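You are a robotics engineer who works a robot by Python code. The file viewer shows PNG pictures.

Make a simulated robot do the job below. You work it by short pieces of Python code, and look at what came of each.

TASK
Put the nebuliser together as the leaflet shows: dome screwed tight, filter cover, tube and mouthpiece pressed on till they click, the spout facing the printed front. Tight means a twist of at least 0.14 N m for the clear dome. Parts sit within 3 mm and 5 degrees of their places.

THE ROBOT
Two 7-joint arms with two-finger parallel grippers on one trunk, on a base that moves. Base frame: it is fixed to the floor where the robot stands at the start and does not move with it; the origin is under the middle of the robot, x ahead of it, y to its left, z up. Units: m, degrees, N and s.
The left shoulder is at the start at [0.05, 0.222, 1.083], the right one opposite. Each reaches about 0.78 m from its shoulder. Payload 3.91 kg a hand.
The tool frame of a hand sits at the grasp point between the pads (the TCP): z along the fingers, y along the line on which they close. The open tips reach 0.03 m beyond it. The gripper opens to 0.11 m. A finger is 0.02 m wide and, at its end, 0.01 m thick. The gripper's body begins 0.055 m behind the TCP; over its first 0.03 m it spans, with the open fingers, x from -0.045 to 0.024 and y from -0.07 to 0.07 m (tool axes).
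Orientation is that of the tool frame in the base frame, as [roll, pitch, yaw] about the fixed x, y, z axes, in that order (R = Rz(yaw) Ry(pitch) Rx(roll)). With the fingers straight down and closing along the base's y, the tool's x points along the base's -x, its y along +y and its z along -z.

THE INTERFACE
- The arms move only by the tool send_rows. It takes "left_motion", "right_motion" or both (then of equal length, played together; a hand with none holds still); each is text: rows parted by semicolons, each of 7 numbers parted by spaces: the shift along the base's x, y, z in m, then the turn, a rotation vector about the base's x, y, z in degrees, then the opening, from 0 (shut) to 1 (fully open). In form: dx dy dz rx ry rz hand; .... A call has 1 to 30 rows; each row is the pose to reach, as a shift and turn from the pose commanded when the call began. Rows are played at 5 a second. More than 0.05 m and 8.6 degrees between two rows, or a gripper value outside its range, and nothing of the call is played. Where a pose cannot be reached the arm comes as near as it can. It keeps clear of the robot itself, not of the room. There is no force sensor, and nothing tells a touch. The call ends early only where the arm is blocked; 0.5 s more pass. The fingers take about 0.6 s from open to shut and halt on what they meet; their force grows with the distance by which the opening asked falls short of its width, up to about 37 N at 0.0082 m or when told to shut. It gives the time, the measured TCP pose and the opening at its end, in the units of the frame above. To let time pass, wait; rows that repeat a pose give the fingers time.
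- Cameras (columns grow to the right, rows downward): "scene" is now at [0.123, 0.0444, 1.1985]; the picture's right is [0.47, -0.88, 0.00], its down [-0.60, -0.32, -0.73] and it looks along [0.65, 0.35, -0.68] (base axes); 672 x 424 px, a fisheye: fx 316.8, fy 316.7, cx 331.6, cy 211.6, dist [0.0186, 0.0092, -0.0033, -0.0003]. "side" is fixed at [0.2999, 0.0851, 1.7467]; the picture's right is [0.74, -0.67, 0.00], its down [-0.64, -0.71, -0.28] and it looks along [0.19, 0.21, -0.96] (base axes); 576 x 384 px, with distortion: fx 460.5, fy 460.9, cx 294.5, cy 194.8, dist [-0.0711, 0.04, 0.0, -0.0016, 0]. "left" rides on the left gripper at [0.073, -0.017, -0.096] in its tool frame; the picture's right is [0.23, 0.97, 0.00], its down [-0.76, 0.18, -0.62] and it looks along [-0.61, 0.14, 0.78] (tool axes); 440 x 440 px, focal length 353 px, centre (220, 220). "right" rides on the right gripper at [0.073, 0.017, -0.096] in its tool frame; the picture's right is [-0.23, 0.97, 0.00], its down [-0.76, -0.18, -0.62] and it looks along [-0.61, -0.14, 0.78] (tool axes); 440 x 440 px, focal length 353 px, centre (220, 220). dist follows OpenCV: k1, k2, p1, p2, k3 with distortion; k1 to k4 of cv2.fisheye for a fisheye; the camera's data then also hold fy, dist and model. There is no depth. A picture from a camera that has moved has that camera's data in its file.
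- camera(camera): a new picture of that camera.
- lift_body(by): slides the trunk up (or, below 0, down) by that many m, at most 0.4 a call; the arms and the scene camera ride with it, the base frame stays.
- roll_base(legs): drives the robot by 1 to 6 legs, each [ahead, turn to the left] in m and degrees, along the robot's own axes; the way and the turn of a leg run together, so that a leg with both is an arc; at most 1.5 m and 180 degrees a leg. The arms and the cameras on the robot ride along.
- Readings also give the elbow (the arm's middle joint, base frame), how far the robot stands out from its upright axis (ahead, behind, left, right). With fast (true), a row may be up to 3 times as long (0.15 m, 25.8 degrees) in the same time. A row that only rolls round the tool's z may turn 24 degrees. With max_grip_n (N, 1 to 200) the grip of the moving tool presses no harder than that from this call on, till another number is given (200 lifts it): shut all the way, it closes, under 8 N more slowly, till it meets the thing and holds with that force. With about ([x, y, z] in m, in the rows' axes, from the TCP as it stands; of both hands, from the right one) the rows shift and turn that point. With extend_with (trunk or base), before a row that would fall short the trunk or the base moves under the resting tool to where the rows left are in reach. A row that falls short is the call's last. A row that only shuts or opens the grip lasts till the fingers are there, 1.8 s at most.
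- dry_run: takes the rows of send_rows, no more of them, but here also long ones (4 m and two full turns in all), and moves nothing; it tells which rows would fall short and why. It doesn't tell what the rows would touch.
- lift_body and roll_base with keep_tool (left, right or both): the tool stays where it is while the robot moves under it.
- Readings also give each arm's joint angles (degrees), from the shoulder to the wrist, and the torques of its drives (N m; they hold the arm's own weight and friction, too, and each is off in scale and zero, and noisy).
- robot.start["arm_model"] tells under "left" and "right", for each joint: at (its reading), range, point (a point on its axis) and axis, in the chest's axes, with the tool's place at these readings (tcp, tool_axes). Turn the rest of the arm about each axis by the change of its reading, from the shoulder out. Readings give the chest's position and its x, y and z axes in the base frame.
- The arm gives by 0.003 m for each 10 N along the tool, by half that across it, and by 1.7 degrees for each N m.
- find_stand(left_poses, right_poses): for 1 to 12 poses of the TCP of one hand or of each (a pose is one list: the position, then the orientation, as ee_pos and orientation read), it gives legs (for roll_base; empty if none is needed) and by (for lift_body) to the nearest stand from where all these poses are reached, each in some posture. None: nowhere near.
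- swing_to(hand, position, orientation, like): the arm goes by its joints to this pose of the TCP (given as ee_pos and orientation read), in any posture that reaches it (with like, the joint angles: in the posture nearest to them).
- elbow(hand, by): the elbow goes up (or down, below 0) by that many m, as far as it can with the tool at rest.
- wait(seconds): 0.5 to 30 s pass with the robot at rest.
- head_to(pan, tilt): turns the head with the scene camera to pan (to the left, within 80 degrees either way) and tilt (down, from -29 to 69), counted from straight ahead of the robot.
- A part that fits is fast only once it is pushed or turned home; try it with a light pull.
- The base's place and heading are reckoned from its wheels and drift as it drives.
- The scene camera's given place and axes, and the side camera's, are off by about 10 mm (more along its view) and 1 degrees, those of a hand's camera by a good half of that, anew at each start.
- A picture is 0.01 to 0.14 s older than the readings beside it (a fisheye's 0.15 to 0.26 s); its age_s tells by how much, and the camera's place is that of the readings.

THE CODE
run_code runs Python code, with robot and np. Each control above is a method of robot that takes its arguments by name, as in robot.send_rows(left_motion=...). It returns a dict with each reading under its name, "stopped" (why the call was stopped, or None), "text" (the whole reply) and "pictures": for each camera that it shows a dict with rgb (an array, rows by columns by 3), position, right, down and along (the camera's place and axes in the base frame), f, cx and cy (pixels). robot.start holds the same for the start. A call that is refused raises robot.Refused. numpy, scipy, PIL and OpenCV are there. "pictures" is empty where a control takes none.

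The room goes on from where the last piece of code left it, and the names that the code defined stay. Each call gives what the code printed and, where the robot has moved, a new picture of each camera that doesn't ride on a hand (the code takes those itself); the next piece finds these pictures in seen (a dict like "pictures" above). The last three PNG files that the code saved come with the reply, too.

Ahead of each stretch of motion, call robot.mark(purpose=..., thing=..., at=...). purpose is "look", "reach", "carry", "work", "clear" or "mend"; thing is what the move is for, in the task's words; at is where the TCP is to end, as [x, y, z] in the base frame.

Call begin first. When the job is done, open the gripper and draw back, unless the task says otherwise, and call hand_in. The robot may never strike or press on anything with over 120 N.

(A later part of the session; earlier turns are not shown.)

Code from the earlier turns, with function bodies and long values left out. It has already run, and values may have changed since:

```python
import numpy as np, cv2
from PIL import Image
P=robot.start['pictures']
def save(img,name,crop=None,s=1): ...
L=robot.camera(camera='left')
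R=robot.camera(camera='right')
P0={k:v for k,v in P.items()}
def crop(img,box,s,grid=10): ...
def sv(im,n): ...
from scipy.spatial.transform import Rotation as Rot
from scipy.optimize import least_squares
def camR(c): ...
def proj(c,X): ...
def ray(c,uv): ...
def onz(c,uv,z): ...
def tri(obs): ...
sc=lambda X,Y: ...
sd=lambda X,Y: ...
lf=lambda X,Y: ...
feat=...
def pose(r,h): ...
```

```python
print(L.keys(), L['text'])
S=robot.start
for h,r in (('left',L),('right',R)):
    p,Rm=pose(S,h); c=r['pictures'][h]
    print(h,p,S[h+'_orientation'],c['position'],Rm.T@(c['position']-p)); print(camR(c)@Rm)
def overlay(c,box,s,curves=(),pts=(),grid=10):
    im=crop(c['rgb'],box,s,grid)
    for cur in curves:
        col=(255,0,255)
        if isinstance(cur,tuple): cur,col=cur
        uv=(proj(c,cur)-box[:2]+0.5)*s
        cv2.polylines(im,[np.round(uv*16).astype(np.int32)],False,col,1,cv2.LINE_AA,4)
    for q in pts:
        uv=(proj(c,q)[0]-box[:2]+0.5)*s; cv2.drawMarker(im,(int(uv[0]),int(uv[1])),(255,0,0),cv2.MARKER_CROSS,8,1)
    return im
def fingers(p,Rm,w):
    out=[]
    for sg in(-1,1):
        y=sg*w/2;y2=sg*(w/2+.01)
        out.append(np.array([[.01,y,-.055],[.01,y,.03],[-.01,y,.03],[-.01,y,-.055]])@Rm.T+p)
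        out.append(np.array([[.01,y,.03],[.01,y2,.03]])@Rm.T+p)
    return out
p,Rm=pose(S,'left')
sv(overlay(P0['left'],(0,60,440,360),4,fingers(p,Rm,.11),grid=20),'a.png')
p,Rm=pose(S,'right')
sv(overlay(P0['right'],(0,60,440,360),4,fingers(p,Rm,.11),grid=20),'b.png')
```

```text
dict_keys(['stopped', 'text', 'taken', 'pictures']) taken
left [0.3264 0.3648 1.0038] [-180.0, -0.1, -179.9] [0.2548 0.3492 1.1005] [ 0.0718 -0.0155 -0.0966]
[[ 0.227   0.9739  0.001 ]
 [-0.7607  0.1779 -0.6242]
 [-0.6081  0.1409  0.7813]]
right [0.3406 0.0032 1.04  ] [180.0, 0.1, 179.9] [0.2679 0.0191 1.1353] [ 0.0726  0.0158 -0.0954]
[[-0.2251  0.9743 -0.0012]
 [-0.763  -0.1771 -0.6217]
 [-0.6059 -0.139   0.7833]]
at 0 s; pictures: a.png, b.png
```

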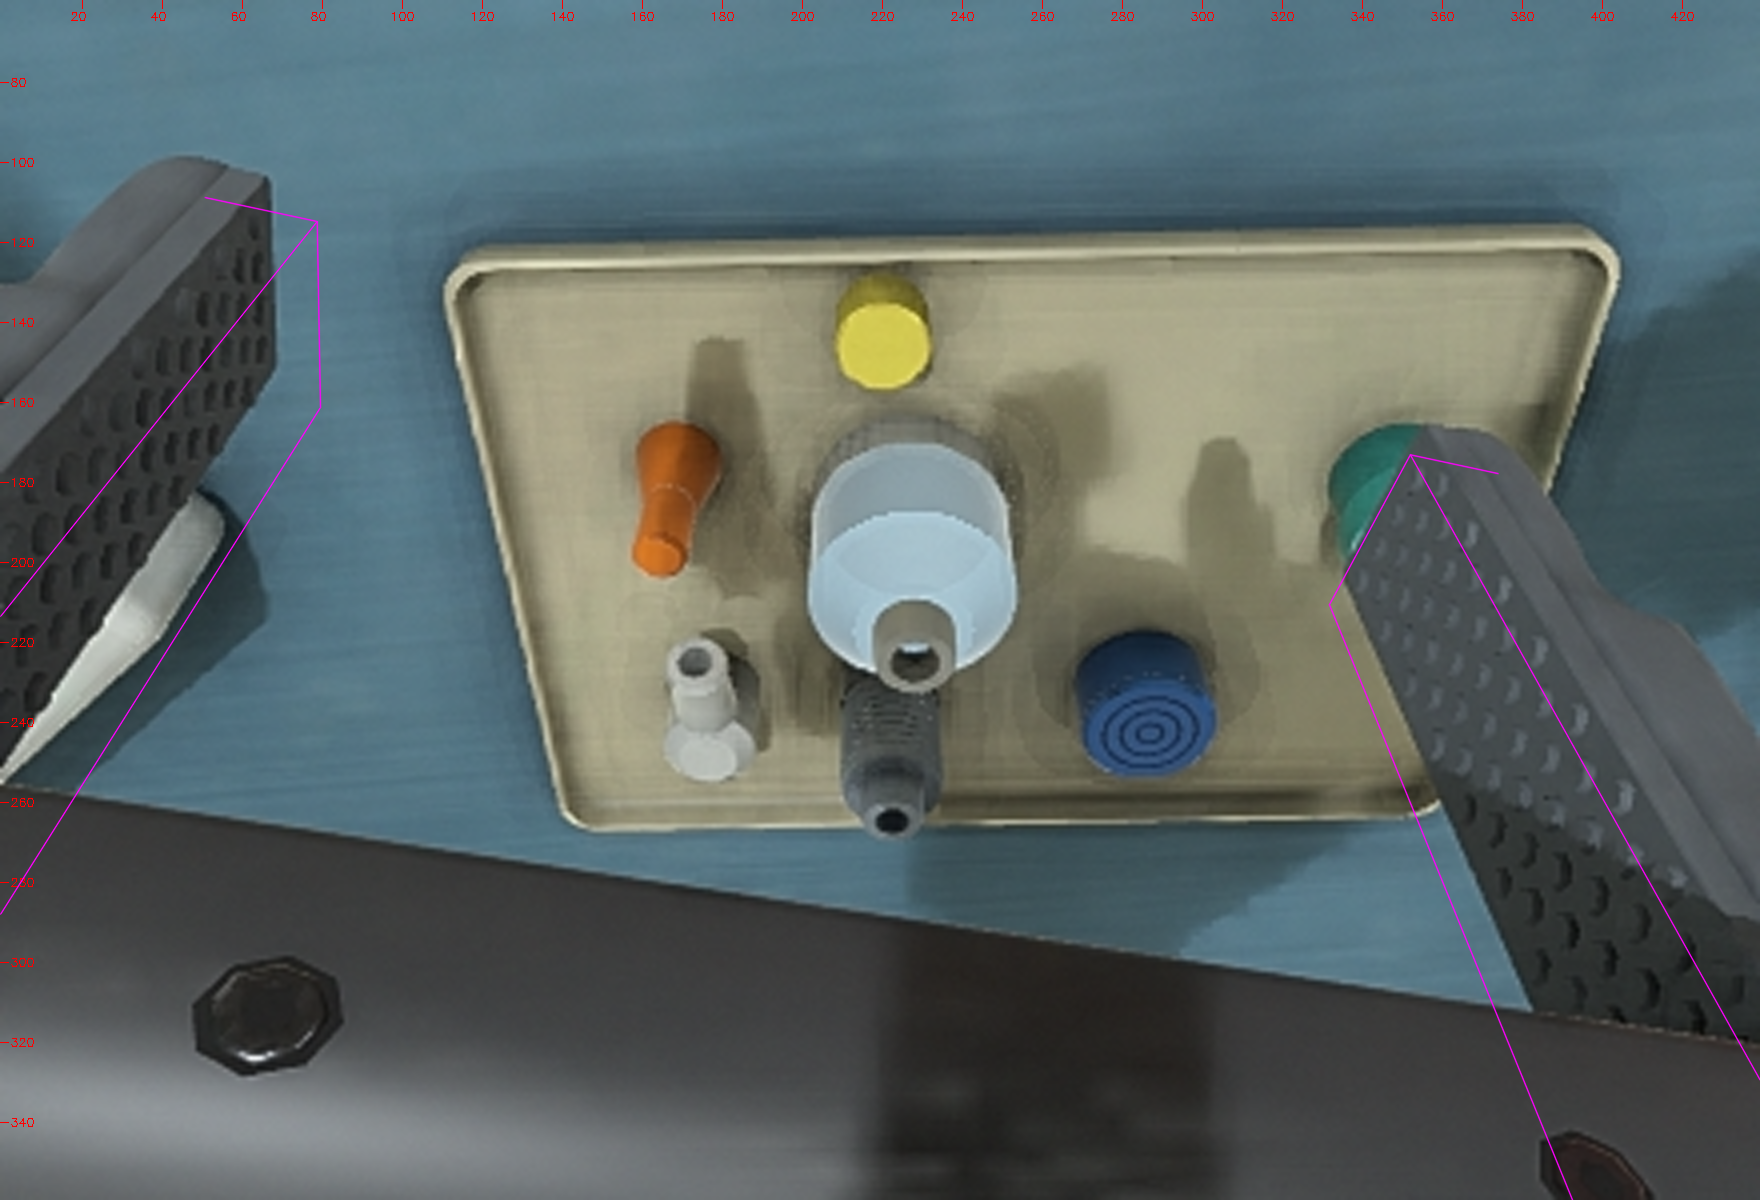

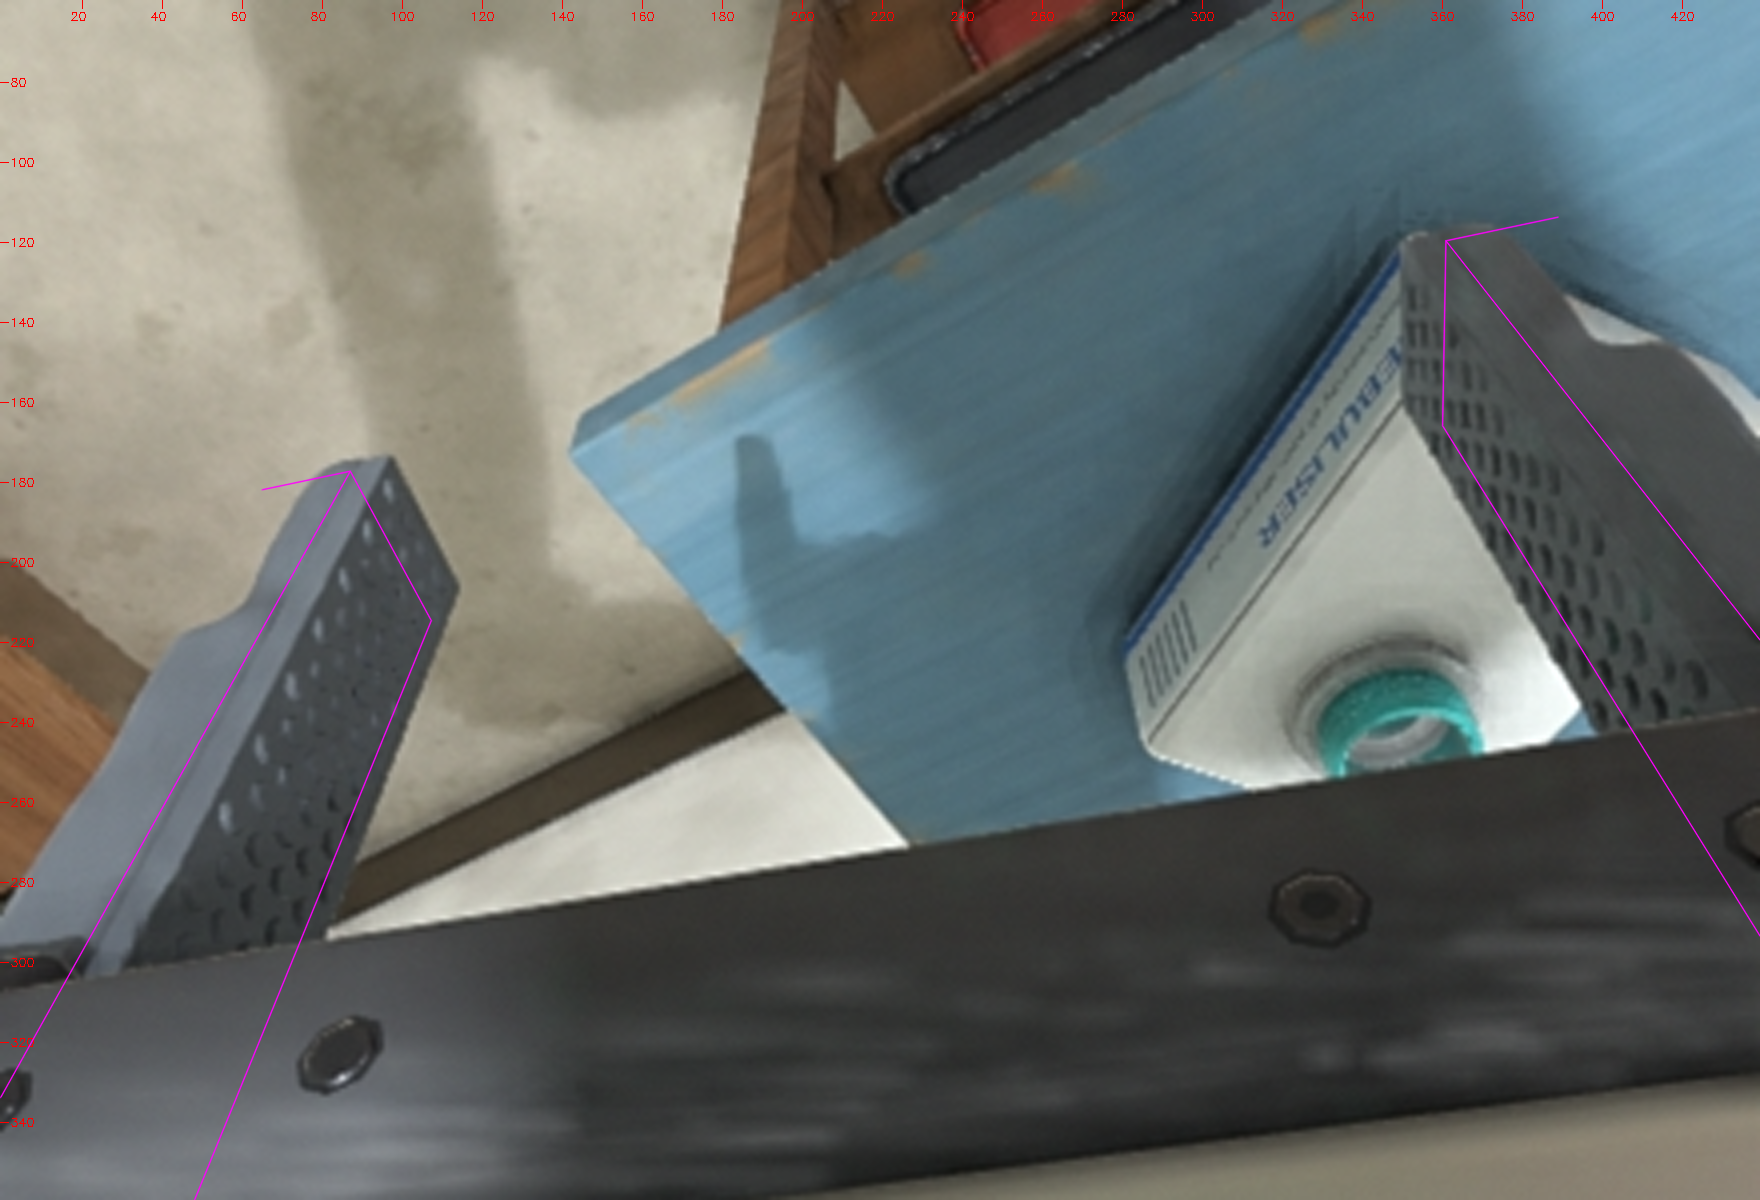

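```python
from scipy.ndimage import map_coordinates, gaussian_filter
def edgefind(img,uv,n,rng=2.0,step=0.1,sig=0.6,ch=None):
    # sub-pixel edge along normals n at points uv; colour gradient magnitude
    I=np.stack([gaussian_filter(img[...,k].astype(float),sig) for k in range(3)],-1)
    t=np.arange(-rng-0.5,rng+0.5+1e-9,step)
    X=uv[:,0,None]+n[:,0,None]*t;Y=uv[:,1,None]+n[:,1,None]*t
    V=np.stack([map_coordinates(I[...,k],[Y,X],order=3,mode='nearest') for k in range(3)],-1)
    m=int(round(.5/step)); G=V[:,2*m:]-V[:,:-2*m]; tt=t[m:-m]
    g=np.linalg.norm(G,axis=2) if ch is None else G@np.array(ch,float)
    i=g.argmax(1); ok=(i>0)&(i<len(tt)-1)
    return uv+n*tt[i][:,None], g.max(1), ok
def lineedge(img,a,b,N=25,rng=2.0):
    a=np.array(a,float);b=np.array(b,float);s=np.linspace(.06,.94,N)[:,None];uv=a+(b-a)*s
    d=(b-a)/np.linalg.norm(b-a);n=np.tile([-d[1],d[0]],(N,1))
    q,g,ok=edgefind(img,uv,n,rng); q=q[ok]
    for it in range(3):
        m=q.mean(0);u,sv_,vt=np.linalg.svd(q-m);r=(q-m)@vt[1]; keep=abs(r)<max(0.25,2*r.std()); q=q[keep]
    return q,r.std()
d4=lambda X,Y:(X/4-.5,Y/4+60-.5)
FL={'-near':(d4(268,180),d4(0,540)),'-far':(d4(275,368),d4(0,772)),'-tip':(d4(271,180),d4(275,368)),
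    '+near':(d4(1420,426),d4(1755,1035)),'+far':(d4(1344,565),d4(1532,1010)),'+tip':(d4(1420,426),d4(1344,565)),'body':(d4(0,783),d4(1500,1007))}
FR={'-near':(d4(390,456),d4(130,935)),'-far':(d4(459,586),d4(326,938)),'-tip':(d4(390,456),d4(459,586)),
    '+near':(d4(1402,238),d4(1750,700)),'+far':(d4(1403,400),d4(1598,730)),'+tip':(d4(1402,238),d4(1403,400)),'body':(d4(330,940),d4(1590,733))}
FE={}
for h,F,nm in(('left',FL,'a.png'),('right',FR,'b.png')):
    im=crop(P0[h]['rgb'],(0,60,440,360),4,20);FE[h]={}
    for k,(a,b) in F.items():
        q,s=lineedge(P0[h]['rgb'],a,b,rng=2.0);FE[h][k]=q;print(h,k,len(q),round(s,2))
        for u in q: cv2.circle(im,(int((u[0]+.5)*4),int((u[1]-60+.5)*4)),2,(255,0,0),-1)
    sv(im,nm)
```

```text
left -near 15 0.78
left -far 21 0.07
left -tip 25 0.13
left +near 15 1.09
left +far 25 0.09
left +tip 22 0.08
left body 25 0.13
right -near 16 0.07
right -far 21 0.13
right -tip 25 0.07
right +near 14 0.62
right +far 25 0.12
right +tip 18 0.28
right body 24 0.1
at 0 s; pictures: a.png, b.png
```

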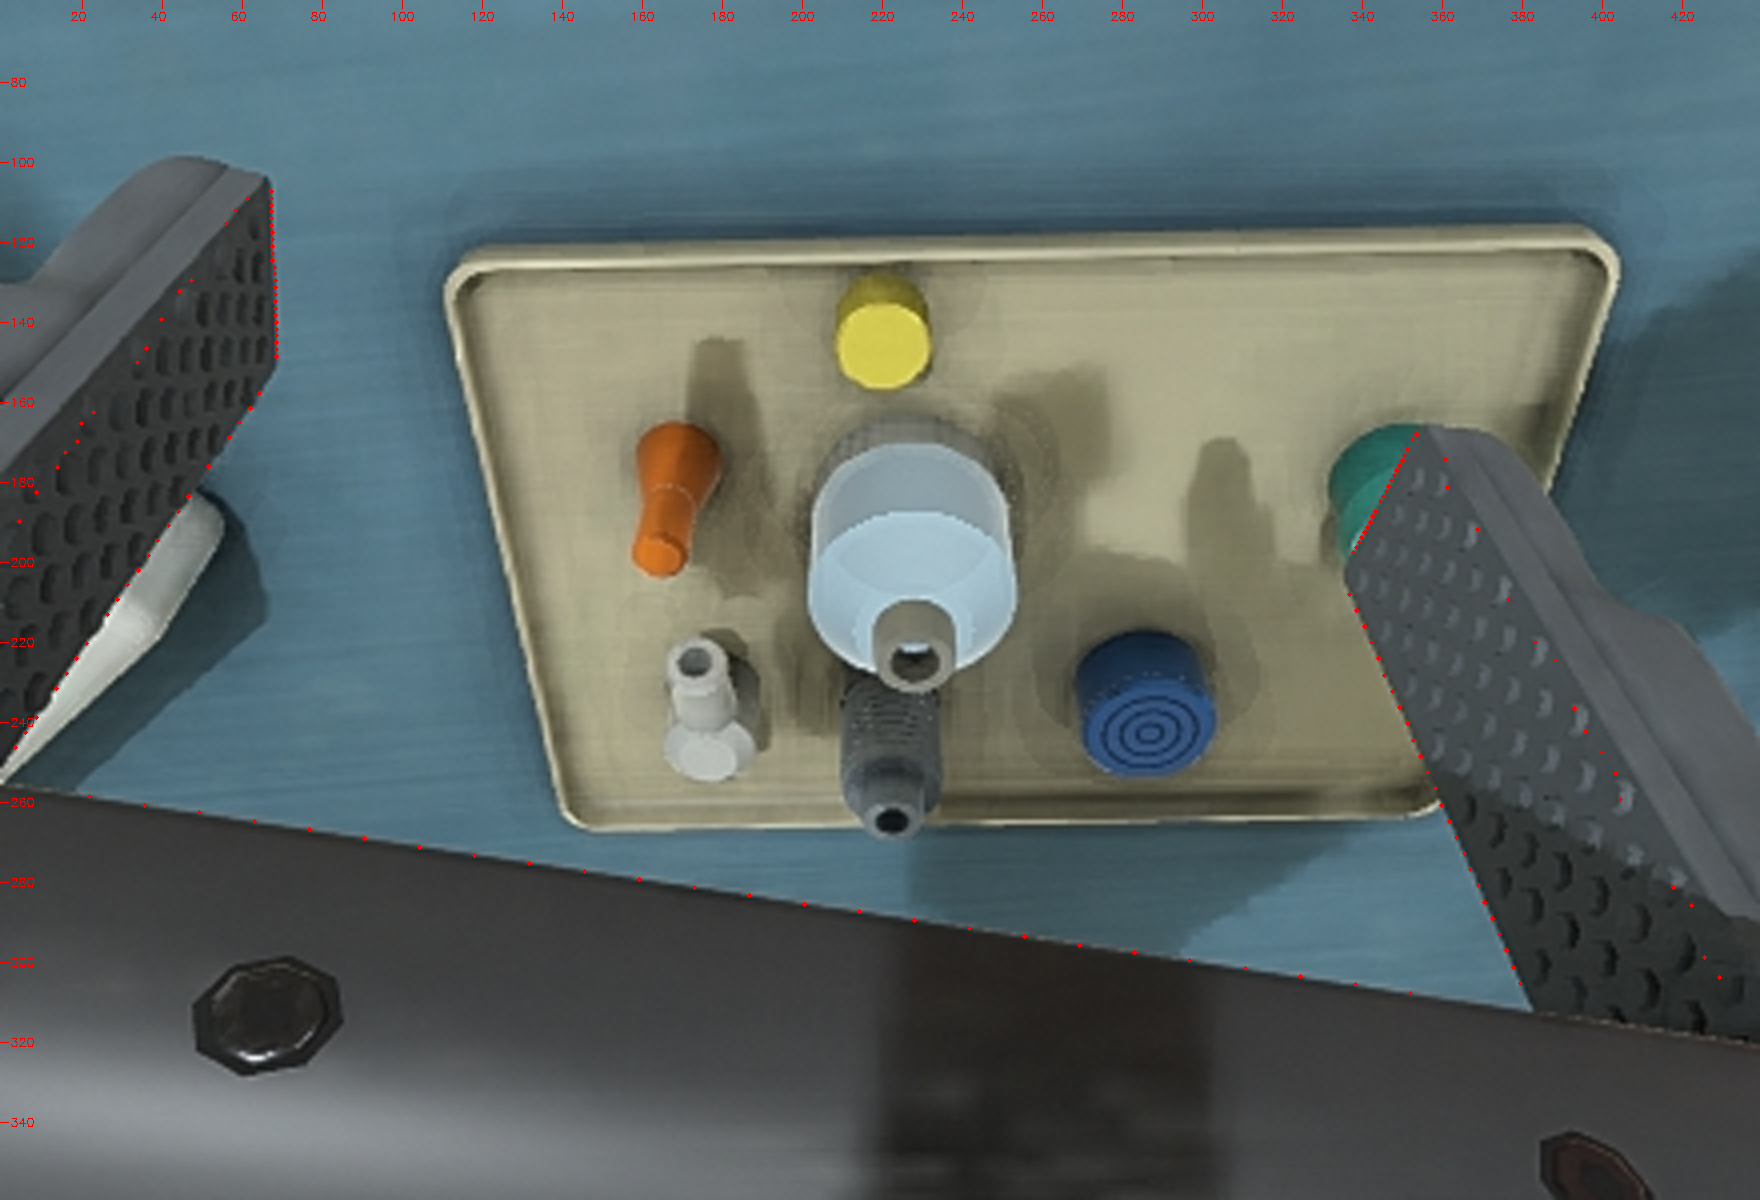

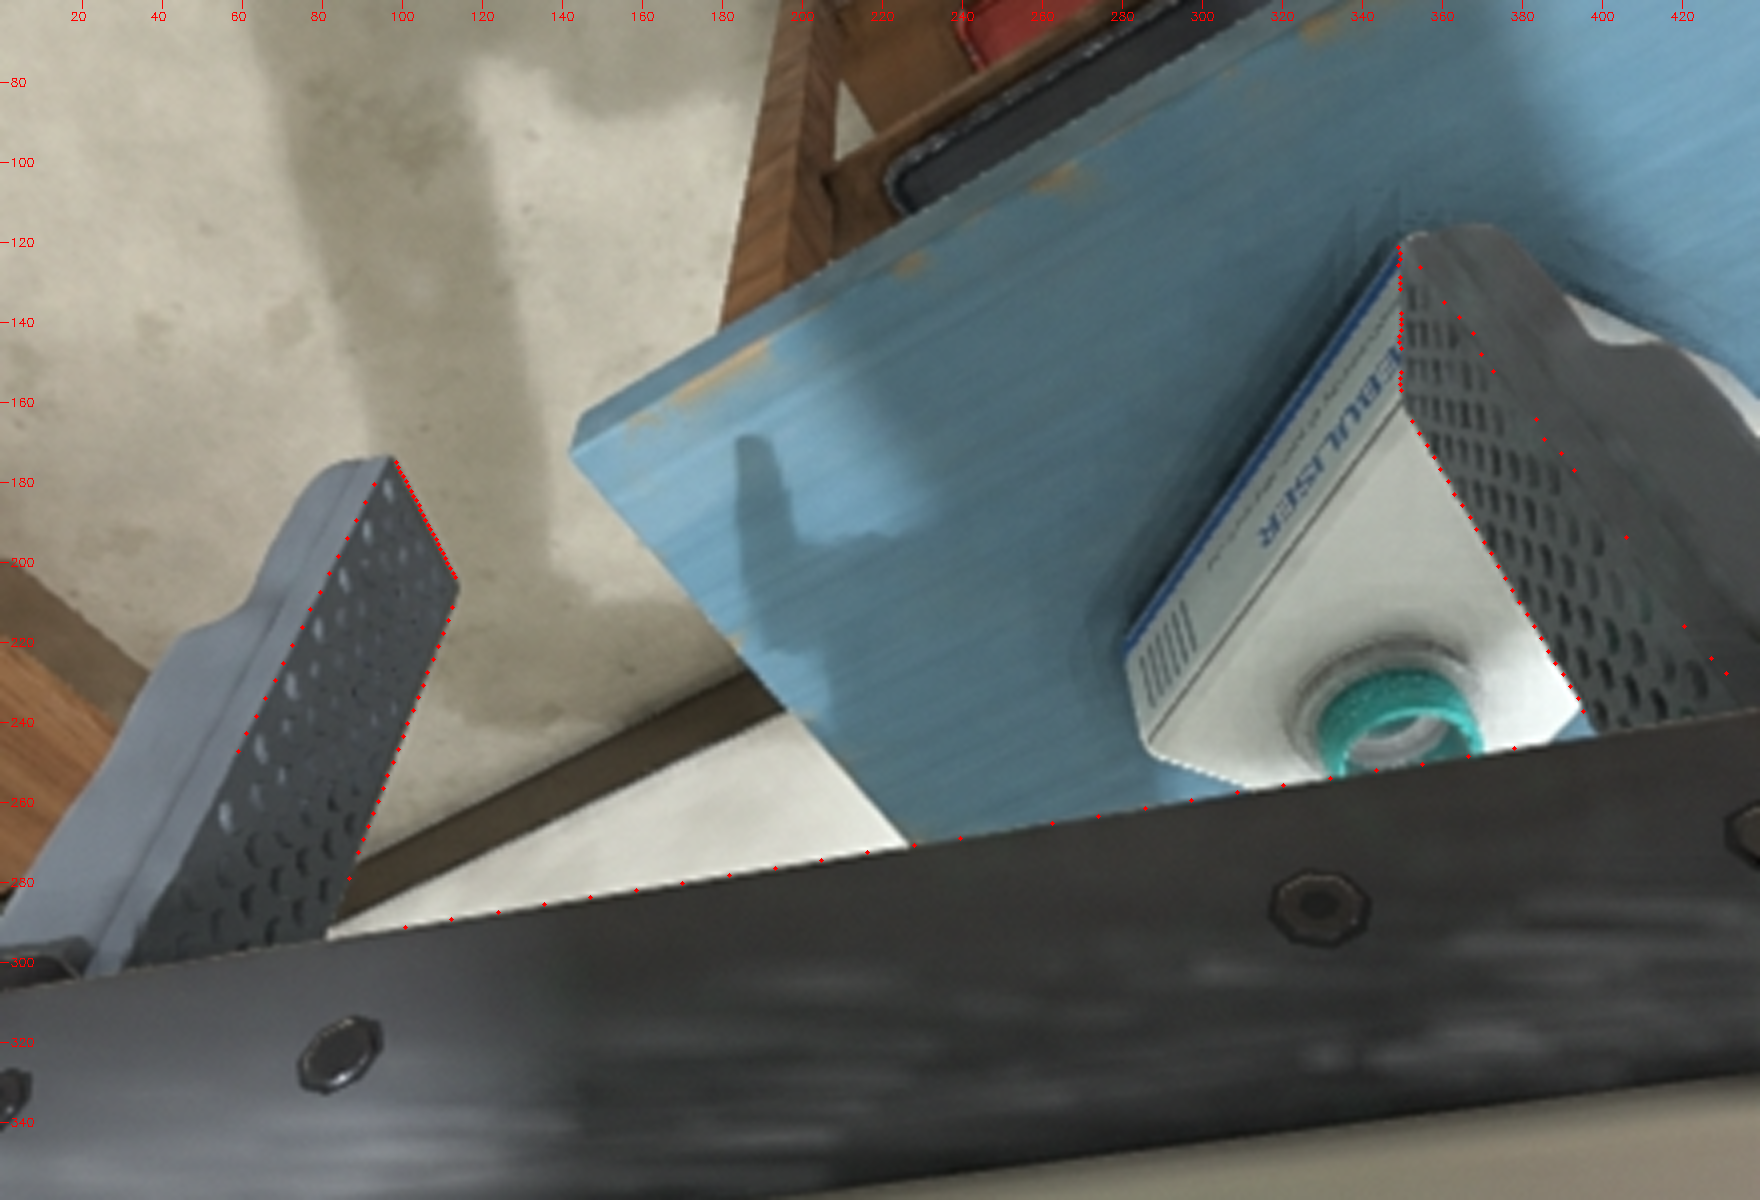

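```python
FE['left']['-near'],s1=lineedge(P0['left']['rgb'],d4(268,180),d4(0,472),rng=1.5)
FE['left']['+near'],s2=lineedge(P0['left']['rgb'],d4(1420,426),d4(1698,915),rng=1.5)
print(s1,s2,len(FE['left']['-near']),len(FE['left']['+near']))
FE['right'].pop('+near')
# nominal mounts (tool frame)
def nominal(h):
    s=-1 if h=='left' else 1
    t=np.array([0.0725,s*0.0165,-0.096])
    a=np.array([-0.607,-s*0.141,0.7822]);a/=np.linalg.norm(a)
    r=np.cross([0,0,1.],a);r/=np.linalg.norm(r); r=r*np.sign(r[1]); d=np.cross(a,r)
    return t,np.array([r,d,a])
for h in('left','right'): print(nominal(h))
def toolcam(h,x):
    t,M=nominal(h); M2=M@Rot.from_rotvec(x[3:6]).as_matrix().T
    return dict(position=t+x[:3],right=M2[0],down=M2[1],along=M2[2],f=353.,cx=219.5,cy=219.5)
def linedist(c,A,B,q):
    a,b=proj(c,[A,B]);d=(b-a)/np.linalg.norm(b-a);return (q-a)@np.array([-d[1],d[0]])
def finger_res(c,E,w,g):
    w0,k,xb,zb=g;out=[]
    for key,q in E.items():
        if key=='body': A,B=[xb,-.04,zb],[xb,.04,zb]
        else:
            y=(w/2)*(1 if key[0]=='+' else -1)
            if key[1:]=='tip': A,B=[w0,y,.03],[-w0,y,.03]
            else:
                s=1 if key[1:]=='near' else -1
                A,B=[s*w0,y,.03],[s*(w0+k*.05),y,-.02]
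        out.append(linedist(c,A,B,q)/0.3*np.sqrt(2/len(q)))
    return np.concatenate(out)
def res(x):
    g=x[12:16]
    return np.concatenate([finger_res(toolcam('left',x[:6]),FE['left'],.11,g),finger_res(toolcam('right',x[6:12]),FE['right'],.11,g),
      x[:3]/.006,x[3:6]/.01,x[6:9]/.006,x[9:12]/.01,[(g[3]+.055)/.005]])
x0=np.r_[np.zeros(12),.01,.05,.024,-.055]
o=least_squares(res,x0,x_scale=.001);print(o.x,o.cost)
print(np.sqrt(np.diag(np.linalg.inv(o.jac.T@o.jac))))
print(np.degrees(o.x[3:6]),np.degrees(o.x[9:12]))
XF=o.x.copy()
```

```text
0.13762711152247725 0.5670515487880576 25 14
(array([ 0.0725, -0.0165, -0.096 ]), array([[ 0.2263,  0.9741, -0.    ],
       [-0.7619,  0.177 , -0.6231],
       [-0.6069,  0.141 ,  0.7821]]))
(array([ 0.0725,  0.0165, -0.096 ]), array([[-0.2263,  0.9741, -0.    ],
       [-0.7619, -0.177 , -0.6231],
       [-0.6069, -0.141 ,  0.7821]]))
[-0.0049  0.0047  0.0043  0.0047 -0.0132  0.0085  0.005   0.0011 -0.01    0.0026 -0.005   0.0053  0.0097 -0.0122  0.017  -0.0487] 46.542067707711205
[0.0003 0.0006 0.0003 0.0024 0.0031 0.0032 0.0005 0.0008 0.0004 0.0032 0.0045 0.0041 0.0001 0.003  0.0036 0.0031]
[ 0.2707 -0.7556  0.4853] [ 0.1477 -0.2886  0.3043]
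at 0 s; pictures: none, as the robot has not moved
```

```python
for h,x in(('left',XF[:6]),('right',XF[6:12])):
    for k,q in FE[h].items():
        r=finger_res(toolcam(h,x),{k:q},.11,XF[12:16])*0.3/np.sqrt(2/len(q)); print(h,k,np.round([r[:3].mean(),r.mean(),r[-3:].mean()],2))
ims=[robot.camera(camera='left')['pictures']['left'] for i in range(4)]
for c in ims: print(c['position'],c['along'])
avg=np.mean([c['rgb'] for c in ims],0)
im=crop(np.clip(avg*2.0,0,255).astype(np.uint8),(320,150,440,330),7)
for k,q in FE['left'].items():
    for u in q: cv2.circle(im,(int((u[0]-320+.5)*7),int((u[1]-150+.5)*7)),2,(255,0,0),-1)
im2=crop(np.clip(avg*2.0,0,255).astype(np.uint8),(0,90,120,270),7)
for k,q in FE['left'].items():
    for u in q: cv2.circle(im2,(int((u[0]+.5)*7),int((u[1]-90+.5)*7)),2,(255,0,0),-1)
sv(np.hstack([im2,im]),'a.png')
```

```text
left -near [0.39 0.74 1.31]
left -far [ 0.24 -0.53 -1.33]
left -tip [-0.52 -0.16  0.28]
left +near [1.03 0.9  0.19]
left +far [-0.19 -0.73 -1.28]
left +tip [-0.03 -0.24 -0.37]
left body [ 0.2  -0.04 -0.61]
right -near [-0.09  0.26  0.68]
right -far [ 0.14 -0.28 -0.79]
right -tip [-0.2  -0.06  0.11]
right +far [ 0.08 -0.01 -0.16]
right +tip [0.21 0.08 0.11]
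right body [-0.06  0.03  0.15]
[0.2548 0.3492 1.1005] [ 0.6064  0.142  -0.7823]
[0.2548 0.3492 1.1005] [ 0.6064  0.142  -0.7823]
[0.2548 0.3492 1.1005] [ 0.6064  0.142  -0.7823]
[0.2548 0.3492 1.1005] [ 0.6064  0.142  -0.7823]
at 0 s; pictures: a.png
```

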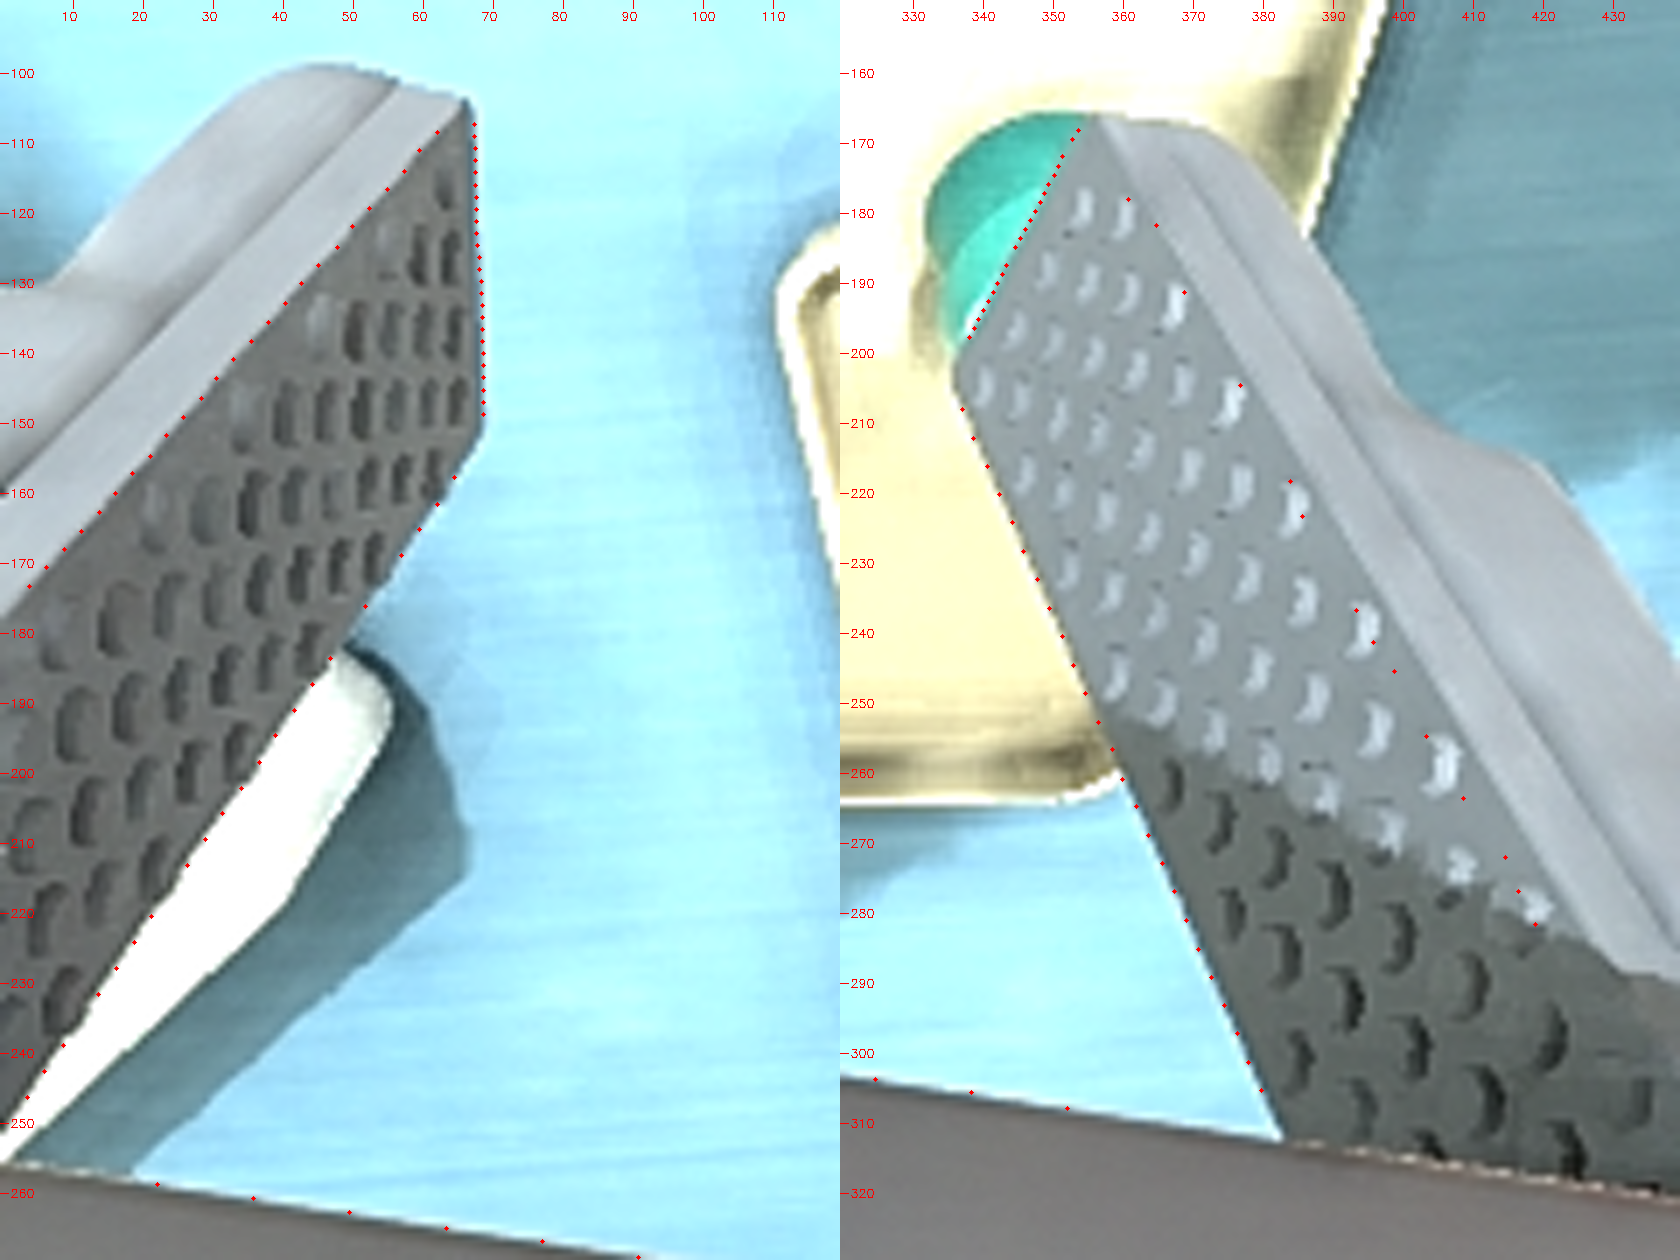

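```python
avgL=avg.copy()
d7=lambda X,Y:((X-840)/7+320-.5,Y/7+150-.5)
FE['left']['+near'],s2=lineedge(avgL,d7(1105,125),d7(1610,945),rng=1.2);print(s2,len(FE['left']['+near']))
o=least_squares(res,x0,x_scale=.001);print(o.x,o.cost)
print(np.sqrt(np.diag(np.linalg.inv(o.jac.T@o.jac))))
print(np.degrees(o.x[3:6]),np.degrees(o.x[9:12]))
XF=o.x.copy()
for h,x in(('left',XF[:6]),('right',XF[6:12])):
    for k,q in FE[h].items():
        r=finger_res(toolcam(h,x),{k:q},.11,XF[12:16])*0.3/np.sqrt(2/len(q)); print(h,k,np.round([r[:3].mean(),r.mean(),r[-3:].mean()],2))
def toolpose_from_cam(h,c):
    t,M=nominal(h); Rm=camR(c).T@M; return c['position']-Rm@t,Rm
def fixcam(h,c,x,dp=None):
    p,Rm=toolpose_from_cam(h,c)
    if dp is not None: p=p+dp[:3]; Rm=Rot.from_rotvec(dp[3:]).as_matrix()@Rm
    tc=toolcam(h,x); d=dict(c)
    d.update(position=p+Rm@tc['position'],right=Rm@tc['right'],down=Rm@tc['down'],along=Rm@tc['along'],cx=219.5,cy=219.5);return d
def fixfixed(c,x):
    Q=Rot.from_rotvec(x[3:6]).as_matrix();M=camR(c);d=dict(c)
    d.update(position=c['position']+x[:3],right=Q@M[0],down=Q@M[1],along=Q@M[2]);return d
feat['holder']=dict(side=sd(1263,842),scene=(412.3,190.8))
feat['ring']=dict(side=sd(1017,873),scene=(330+413/9-.5,170+385/9-.5))
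feat['tabcorner']=dict(side=(424.5,341),scene=(512,311),right=(142,173))
names=list(feat)
def res2(x):
    cams=dict(left=fixcam('left',P0['left'],XF[:6]+x[12:18]),right=fixcam('right',P0['right'],XF[6:12]),scene=fixfixed(P0['scene'],x[:6]),side=fixfixed(P0['side'],x[6:12]))
    out=[x[:3]/.008,x[3:6]/.012,x[6:9]/.008,x[9:12]/.012,x[12:15]/.0007,x[15:18]/.003]
    for i,n in enumerate(names):
        for c,uv in feat[n].items(): out.append((proj(cams[c],x[18+3*i:21+3*i])[0]-uv)/(1.5 if n[:2] in('tr','ta') else .4))
    return np.concatenate(out)
x1=np.r_[np.zeros(18),np.concatenate([tri([(P0[c],uv) for c,uv in feat[n].items()])[0] for n in names])]
o=least_squares(res2,x1,x_scale=.001);print(o.x[:18],o.cost);sg=np.sqrt(np.diag(np.linalg.inv(o.jac.T@o.jac)))
for i,n in enumerate(names):print(n,o.x[18+3*i:21+3*i],sg[18+3*i:21+3*i])
X2=o.x.copy()
```

```text
0.0681141374309371 8
[-0.0066  0.0025  0.0038 -0.0057 -0.001  -0.0008  0.0047 -0.0002 -0.0106 -0.0032 -0.0011 -0.0001  0.0095  0.0008  0.0232 -0.0551] 6.467280627290115
[0.0004 0.0006 0.0002 0.0028 0.0034 0.0034 0.0005 0.0008 0.0004 0.0033 0.0043 0.0041 0.0001 0.0034 0.0042 0.0038]
[-0.3255 -0.0559 -0.0458] [-0.1808 -0.0611 -0.0056]
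left -near [0.39 0.19 0.2 ]
left -far [-0.14 -0.13 -0.14]
left -tip [-0.14 -0.06  0.09]
left +near [0.18 0.13 0.09]
left +far [-0.1  -0.06 -0.04]
left +tip [ 0.2  -0.05 -0.22]
left body [-0.04 -0.   -0.3 ]
right -near [ 0.06 -0.05 -0.08]
right -far [-0.03  0.03  0.02]
right -tip [-0.01  0.02  0.08]
right +far [-0.04 -0.04 -0.1 ]
right +tip [ 0.25  0.04 -0.02]
right body [-0.15 -0.    0.17]
[-0.0026 -0.0064  0.004   0.0015  0.0017 -0.009  -0.0019 -0.0003 -0.0006 -0.0082  0.0098  0.0024 -0.0001  0.     -0.      0.0003 -0.0012 -0.0008] 8.95535500240294
yellow [0.4169 0.3907 0.7822] [0.0022 0.0015 0.004 ]
blue [0.5193 0.4964 0.7866] [0.0033 0.0025 0.0041]
cone [0.4718 0.3463 0.8092] [0.0025 0.0013 0.0034]
dome [0.4698 0.4107 0.8361] [0.0027 0.0015 0.0034]
tube [0.5345 0.4213 0.8251] [0.0031 0.0017 0.0033]
spout [0.514  0.3606 0.7975] [0.0028 0.0014 0.0035]
mtop [0.5512 0.3696 0.7958] [0.0031 0.0015 0.0035]
cup [0.4317 0.5374 0.8023] [0.0028 0.0031 0.0044]
trayNR [0.4279 0.288  0.765 ] [0.0029 0.0018 0.0053]
trayFR [0.611  0.3331 0.7719] [0.0051 0.0022 0.0054]
holder [0.5765 0.1113 0.8477] [0.0041 0.0019 0.0047]
ring [0.5134 0.1588 0.8266] [0.0034 0.0017 0.0045]
tabcorner [ 0.4692 -0.1285  0.7553] [0.0058 0.0045 0.0109]
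at 0 s; pictures: none, as the robot has not moved
```

```python
from scipy.spatial.transform import Slerp
def Rdown(yaw): return Rot.from_euler('xyz',[180,0,180+yaw],degrees=True).as_matrix()
CMD={'left':dict(p=np.array([0.3268,0.3653,1.0042]),R=Rdown(0),g=1.0),'right':dict(p=np.array([0.3406,0.003,1.0398]),R=Rdown(0),g=1.0)}
LOG=[];PICS={}
def bez_path(pts,rad=0.03,n=400):
    pts=[np.array(p,float) for p in pts]; out=[pts[0]]
    for i in range(1,len(pts)-1):
        a,b,c=pts[i-1],pts[i],pts[i+1];l1=np.linalg.norm(b-a);l2=np.linalg.norm(c-b)
        rr=rad[i-1] if np.ndim(rad) else rad
        r1=min(rr,l1*(.5 if i>1 else .95));r2=min(rr,l2*(.5 if i<len(pts)-2 else .95))
        s=b+(a-b)/l1*r1;e=b+(c-b)/l2*r2
        for t in np.linspace(0,1,25): out.append((1-t)**2*s+2*t*(1-t)*b+t*t*e)
    out.append(pts[-1]);out=np.array(out)
    d=np.r_[0,np.cumsum(np.linalg.norm(np.diff(out,axis=0),axis=1))]
    return out,d
def plan(h,via,R=None,w=None,wat=0.0,vmax=0.04,rad=0.03,rspan=(0,1),nmin=3,N=None,rmax=8.0):
    c=CMD[h];out,d=bez_path([c['p']]+list(via),rad);Lp=d[-1]
    R=c['R'] if R is None else R; rv=Rot.from_matrix(R@c['R'].T).as_rotvec()
    def gen(N):
        t=np.arange(1,N+1)-.5; ramp=min(3.0,N/2)
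        v=np.minimum(1,np.minimum(t,N-t)/ramp); s=np.cumsum(v)/v.sum()
        ps=np.stack([np.interp(s*Lp,d,out[:,k]) for k in range(3)],1) if Lp>1e-9 else np.tile(c['p'],(N,1))
        u=np.clip((s-rspan[0])/(rspan[1]-rspan[0]),0,1)
        return s,ps,u
    if N is None:
        N=nmin
        while True:
            s,ps,u=gen(N)
            if np.diff(np.r_[0,s]).max()*Lp<=vmax and np.diff(np.r_[0,u]).max()*np.degrees(np.linalg.norm(rv))<=rmax: break
            N+=1
    s,ps,u=gen(N)
    return [(ps[i],Rot.from_rotvec(rv*u[i]).as_matrix()@c['R'],(w/0.11 if (w is not None and s[i]>=wat) else c['g'])) for i in range(N)]
def rowtext(h,seq):
    c=CMD[h]
    return '; '.join(' '.join('%.5f'%v for v in np.r_[p-c['p'],np.degrees(Rot.from_matrix(Rm@c['R'].T).as_rotvec()),g]) for p,Rm,g in seq)
def yawof(Rm): return np.degrees(np.arctan2(-Rm[1,0],-Rm[0,0]))
def report(r,h):
    p,Rm=pose(r,h);c=CMD[h]
    print(h,'t',r['clock'],'pos',p,'err mm',np.round((p-c['p'])*1e3,1),'rot err',np.round(np.degrees(Rot.from_matrix(Rm@c['R'].T).as_rotvec()),2),'yaw %.1f'%yawof(Rm),'w',r[h+'_grip_width'],'stopped',r['stopped'])
    print('   q',r[h+'_joint angles'],'tau',r[h+'_joint torques'],'chest',r['chest position'])
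def send(left=None,right=None,**kw):
    global LAST
    a={}
    for h,seq in(('left',left),('right',right)):
        if seq is not None: a[h+'_motion']=rowtext(h,seq)
    r=robot.send_rows(**a,**kw);LAST=r
    for h,seq in(('left',left),('right',right)):
        if seq is not None:
            CMD[h]=dict(p=seq[-1][0].copy(),R=seq[-1][1].copy(),g=seq[-1][2]);report(r,h)
    LOG.append((r,{h:dict(CMD[h]) for h in CMD}))
    if r['stopped']: print(r['text'])
    return r
def snap(name,h='left',n=3):
    cs=[robot.camera(camera=h)['pictures'][h] for i in range(n)]
    c=dict(cs[-1]);c['rgb']=np.mean([k['rgb'] for k in cs],0).round().astype(np.uint8);c['hand']=h
    if h in CMD:
        c['cmd']=dict(CMD[h]);c['read']=pose(LAST,h);c['w']=LAST[h+'_grip_width']
        p,Rm=toolpose_from_cam(h,c);print(name,'cam-tool minus cmd mm',np.round((p-CMD[h]['p'])*1e3,1),np.round(np.degrees(Rot.from_matrix(Rm@CMD[h]['R'].T).as_rotvec()),2))
    PICS[name]=c;return c
LAST=robot.start
snap('L0');snap('R0','right');snap('scene0','scene');snap('side0','side')
tgt=[0.417,0.391,0.865]
seq=plan('left',[[0.405,0.388,0.93],tgt],R=Rdown(14),w=0.05,rad=0.06)
print(len(seq),robot.dry_run(left_motion=rowtext('left',seq))['text'])
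robot.mark(purpose='reach',thing='yellow filter',at=[0.417,0.391,0.796])
r=send(left=seq);print(r['text']);print(r['pictures'].keys())
c=snap('L1');sv(crop(c['rgb'],(0,0,440,330),4,20),'a.png')
```

```text
L0 cam-tool minus cmd mm [0.4 0.5 0.3] [-0.04  0.01  0.14]
R0 cam-tool minus cmd mm [-0.2 -0.3 -0.5] [ 0.09 -0.01 -0.03]
8 every row is in reach
left t 2.1 pos [0.4182 0.3905 0.8661] err mm [ 1.2 -0.5  1.1] rot err [0.07 0.12 0.1 ] yaw 14.1 w 0.0499 stopped None
   q [-42.3, 123.2, 18.7, 100.3, 111.7, -60.0, 36.1] tau [7.39, 7.87, 2.84, -1.31, -0.02, 0.09, 0.11] chest [0.0011, 0.0011, 1.0829]
clock: 2.1
left_ee_pos: [0.4182, 0.3905, 0.8661]
left_orientation: [179.9, -0.1, -165.9]
left_grip_width: 0.0499
left_joint angles: [-42.3, 123.2, 18.7, 100.3, 111.7, -60.0, 36.1]
left_joint torques: [7.39, 7.87, 2.84, -1.31, -0.02, 0.09, 0.11]
left_elbow: [0.1769, 0.4677, 1.1945]
right_ee_pos: [0.3405, 0.0032, 1.0401]
right_orientation: [180.0, 0.1, 179.9]
right_grip_width: 0.1098
right_joint angles: [102.8, 13.8, -75.0, 102.8, -73.4, 104.4, -87.3]
right_joint torques: [12.49, 0.54, 4.03, -1.33, 0.11, 0.01, -0.09]
right_elbow: [0.3327, -0.276, 1.1535]
left joints allow a turn about the tool's z of: [210.0, -150.0]
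trunk travel left (down, up): [-0.325, 0.157]
robot x, y, heading: [0.0001, 0.003, -0.1]
stands out: [0.466, 0.293, 0.538, 0.331]
chest position: [0.0011, 0.0011, 1.0829]
chest axes: [[1.0, 0.0, 0.0], [0.0, 1.0, 0.0], [0.0, 0.0, 1.0]]
head pan, tilt: [28.1, 42.8]
dict_keys([])
L1 cam-tool minus cmd mm [0.6 1.2 0.9] [0.21 0.2  0.07]
at 2 s; pictures: scene, side, a.png
```

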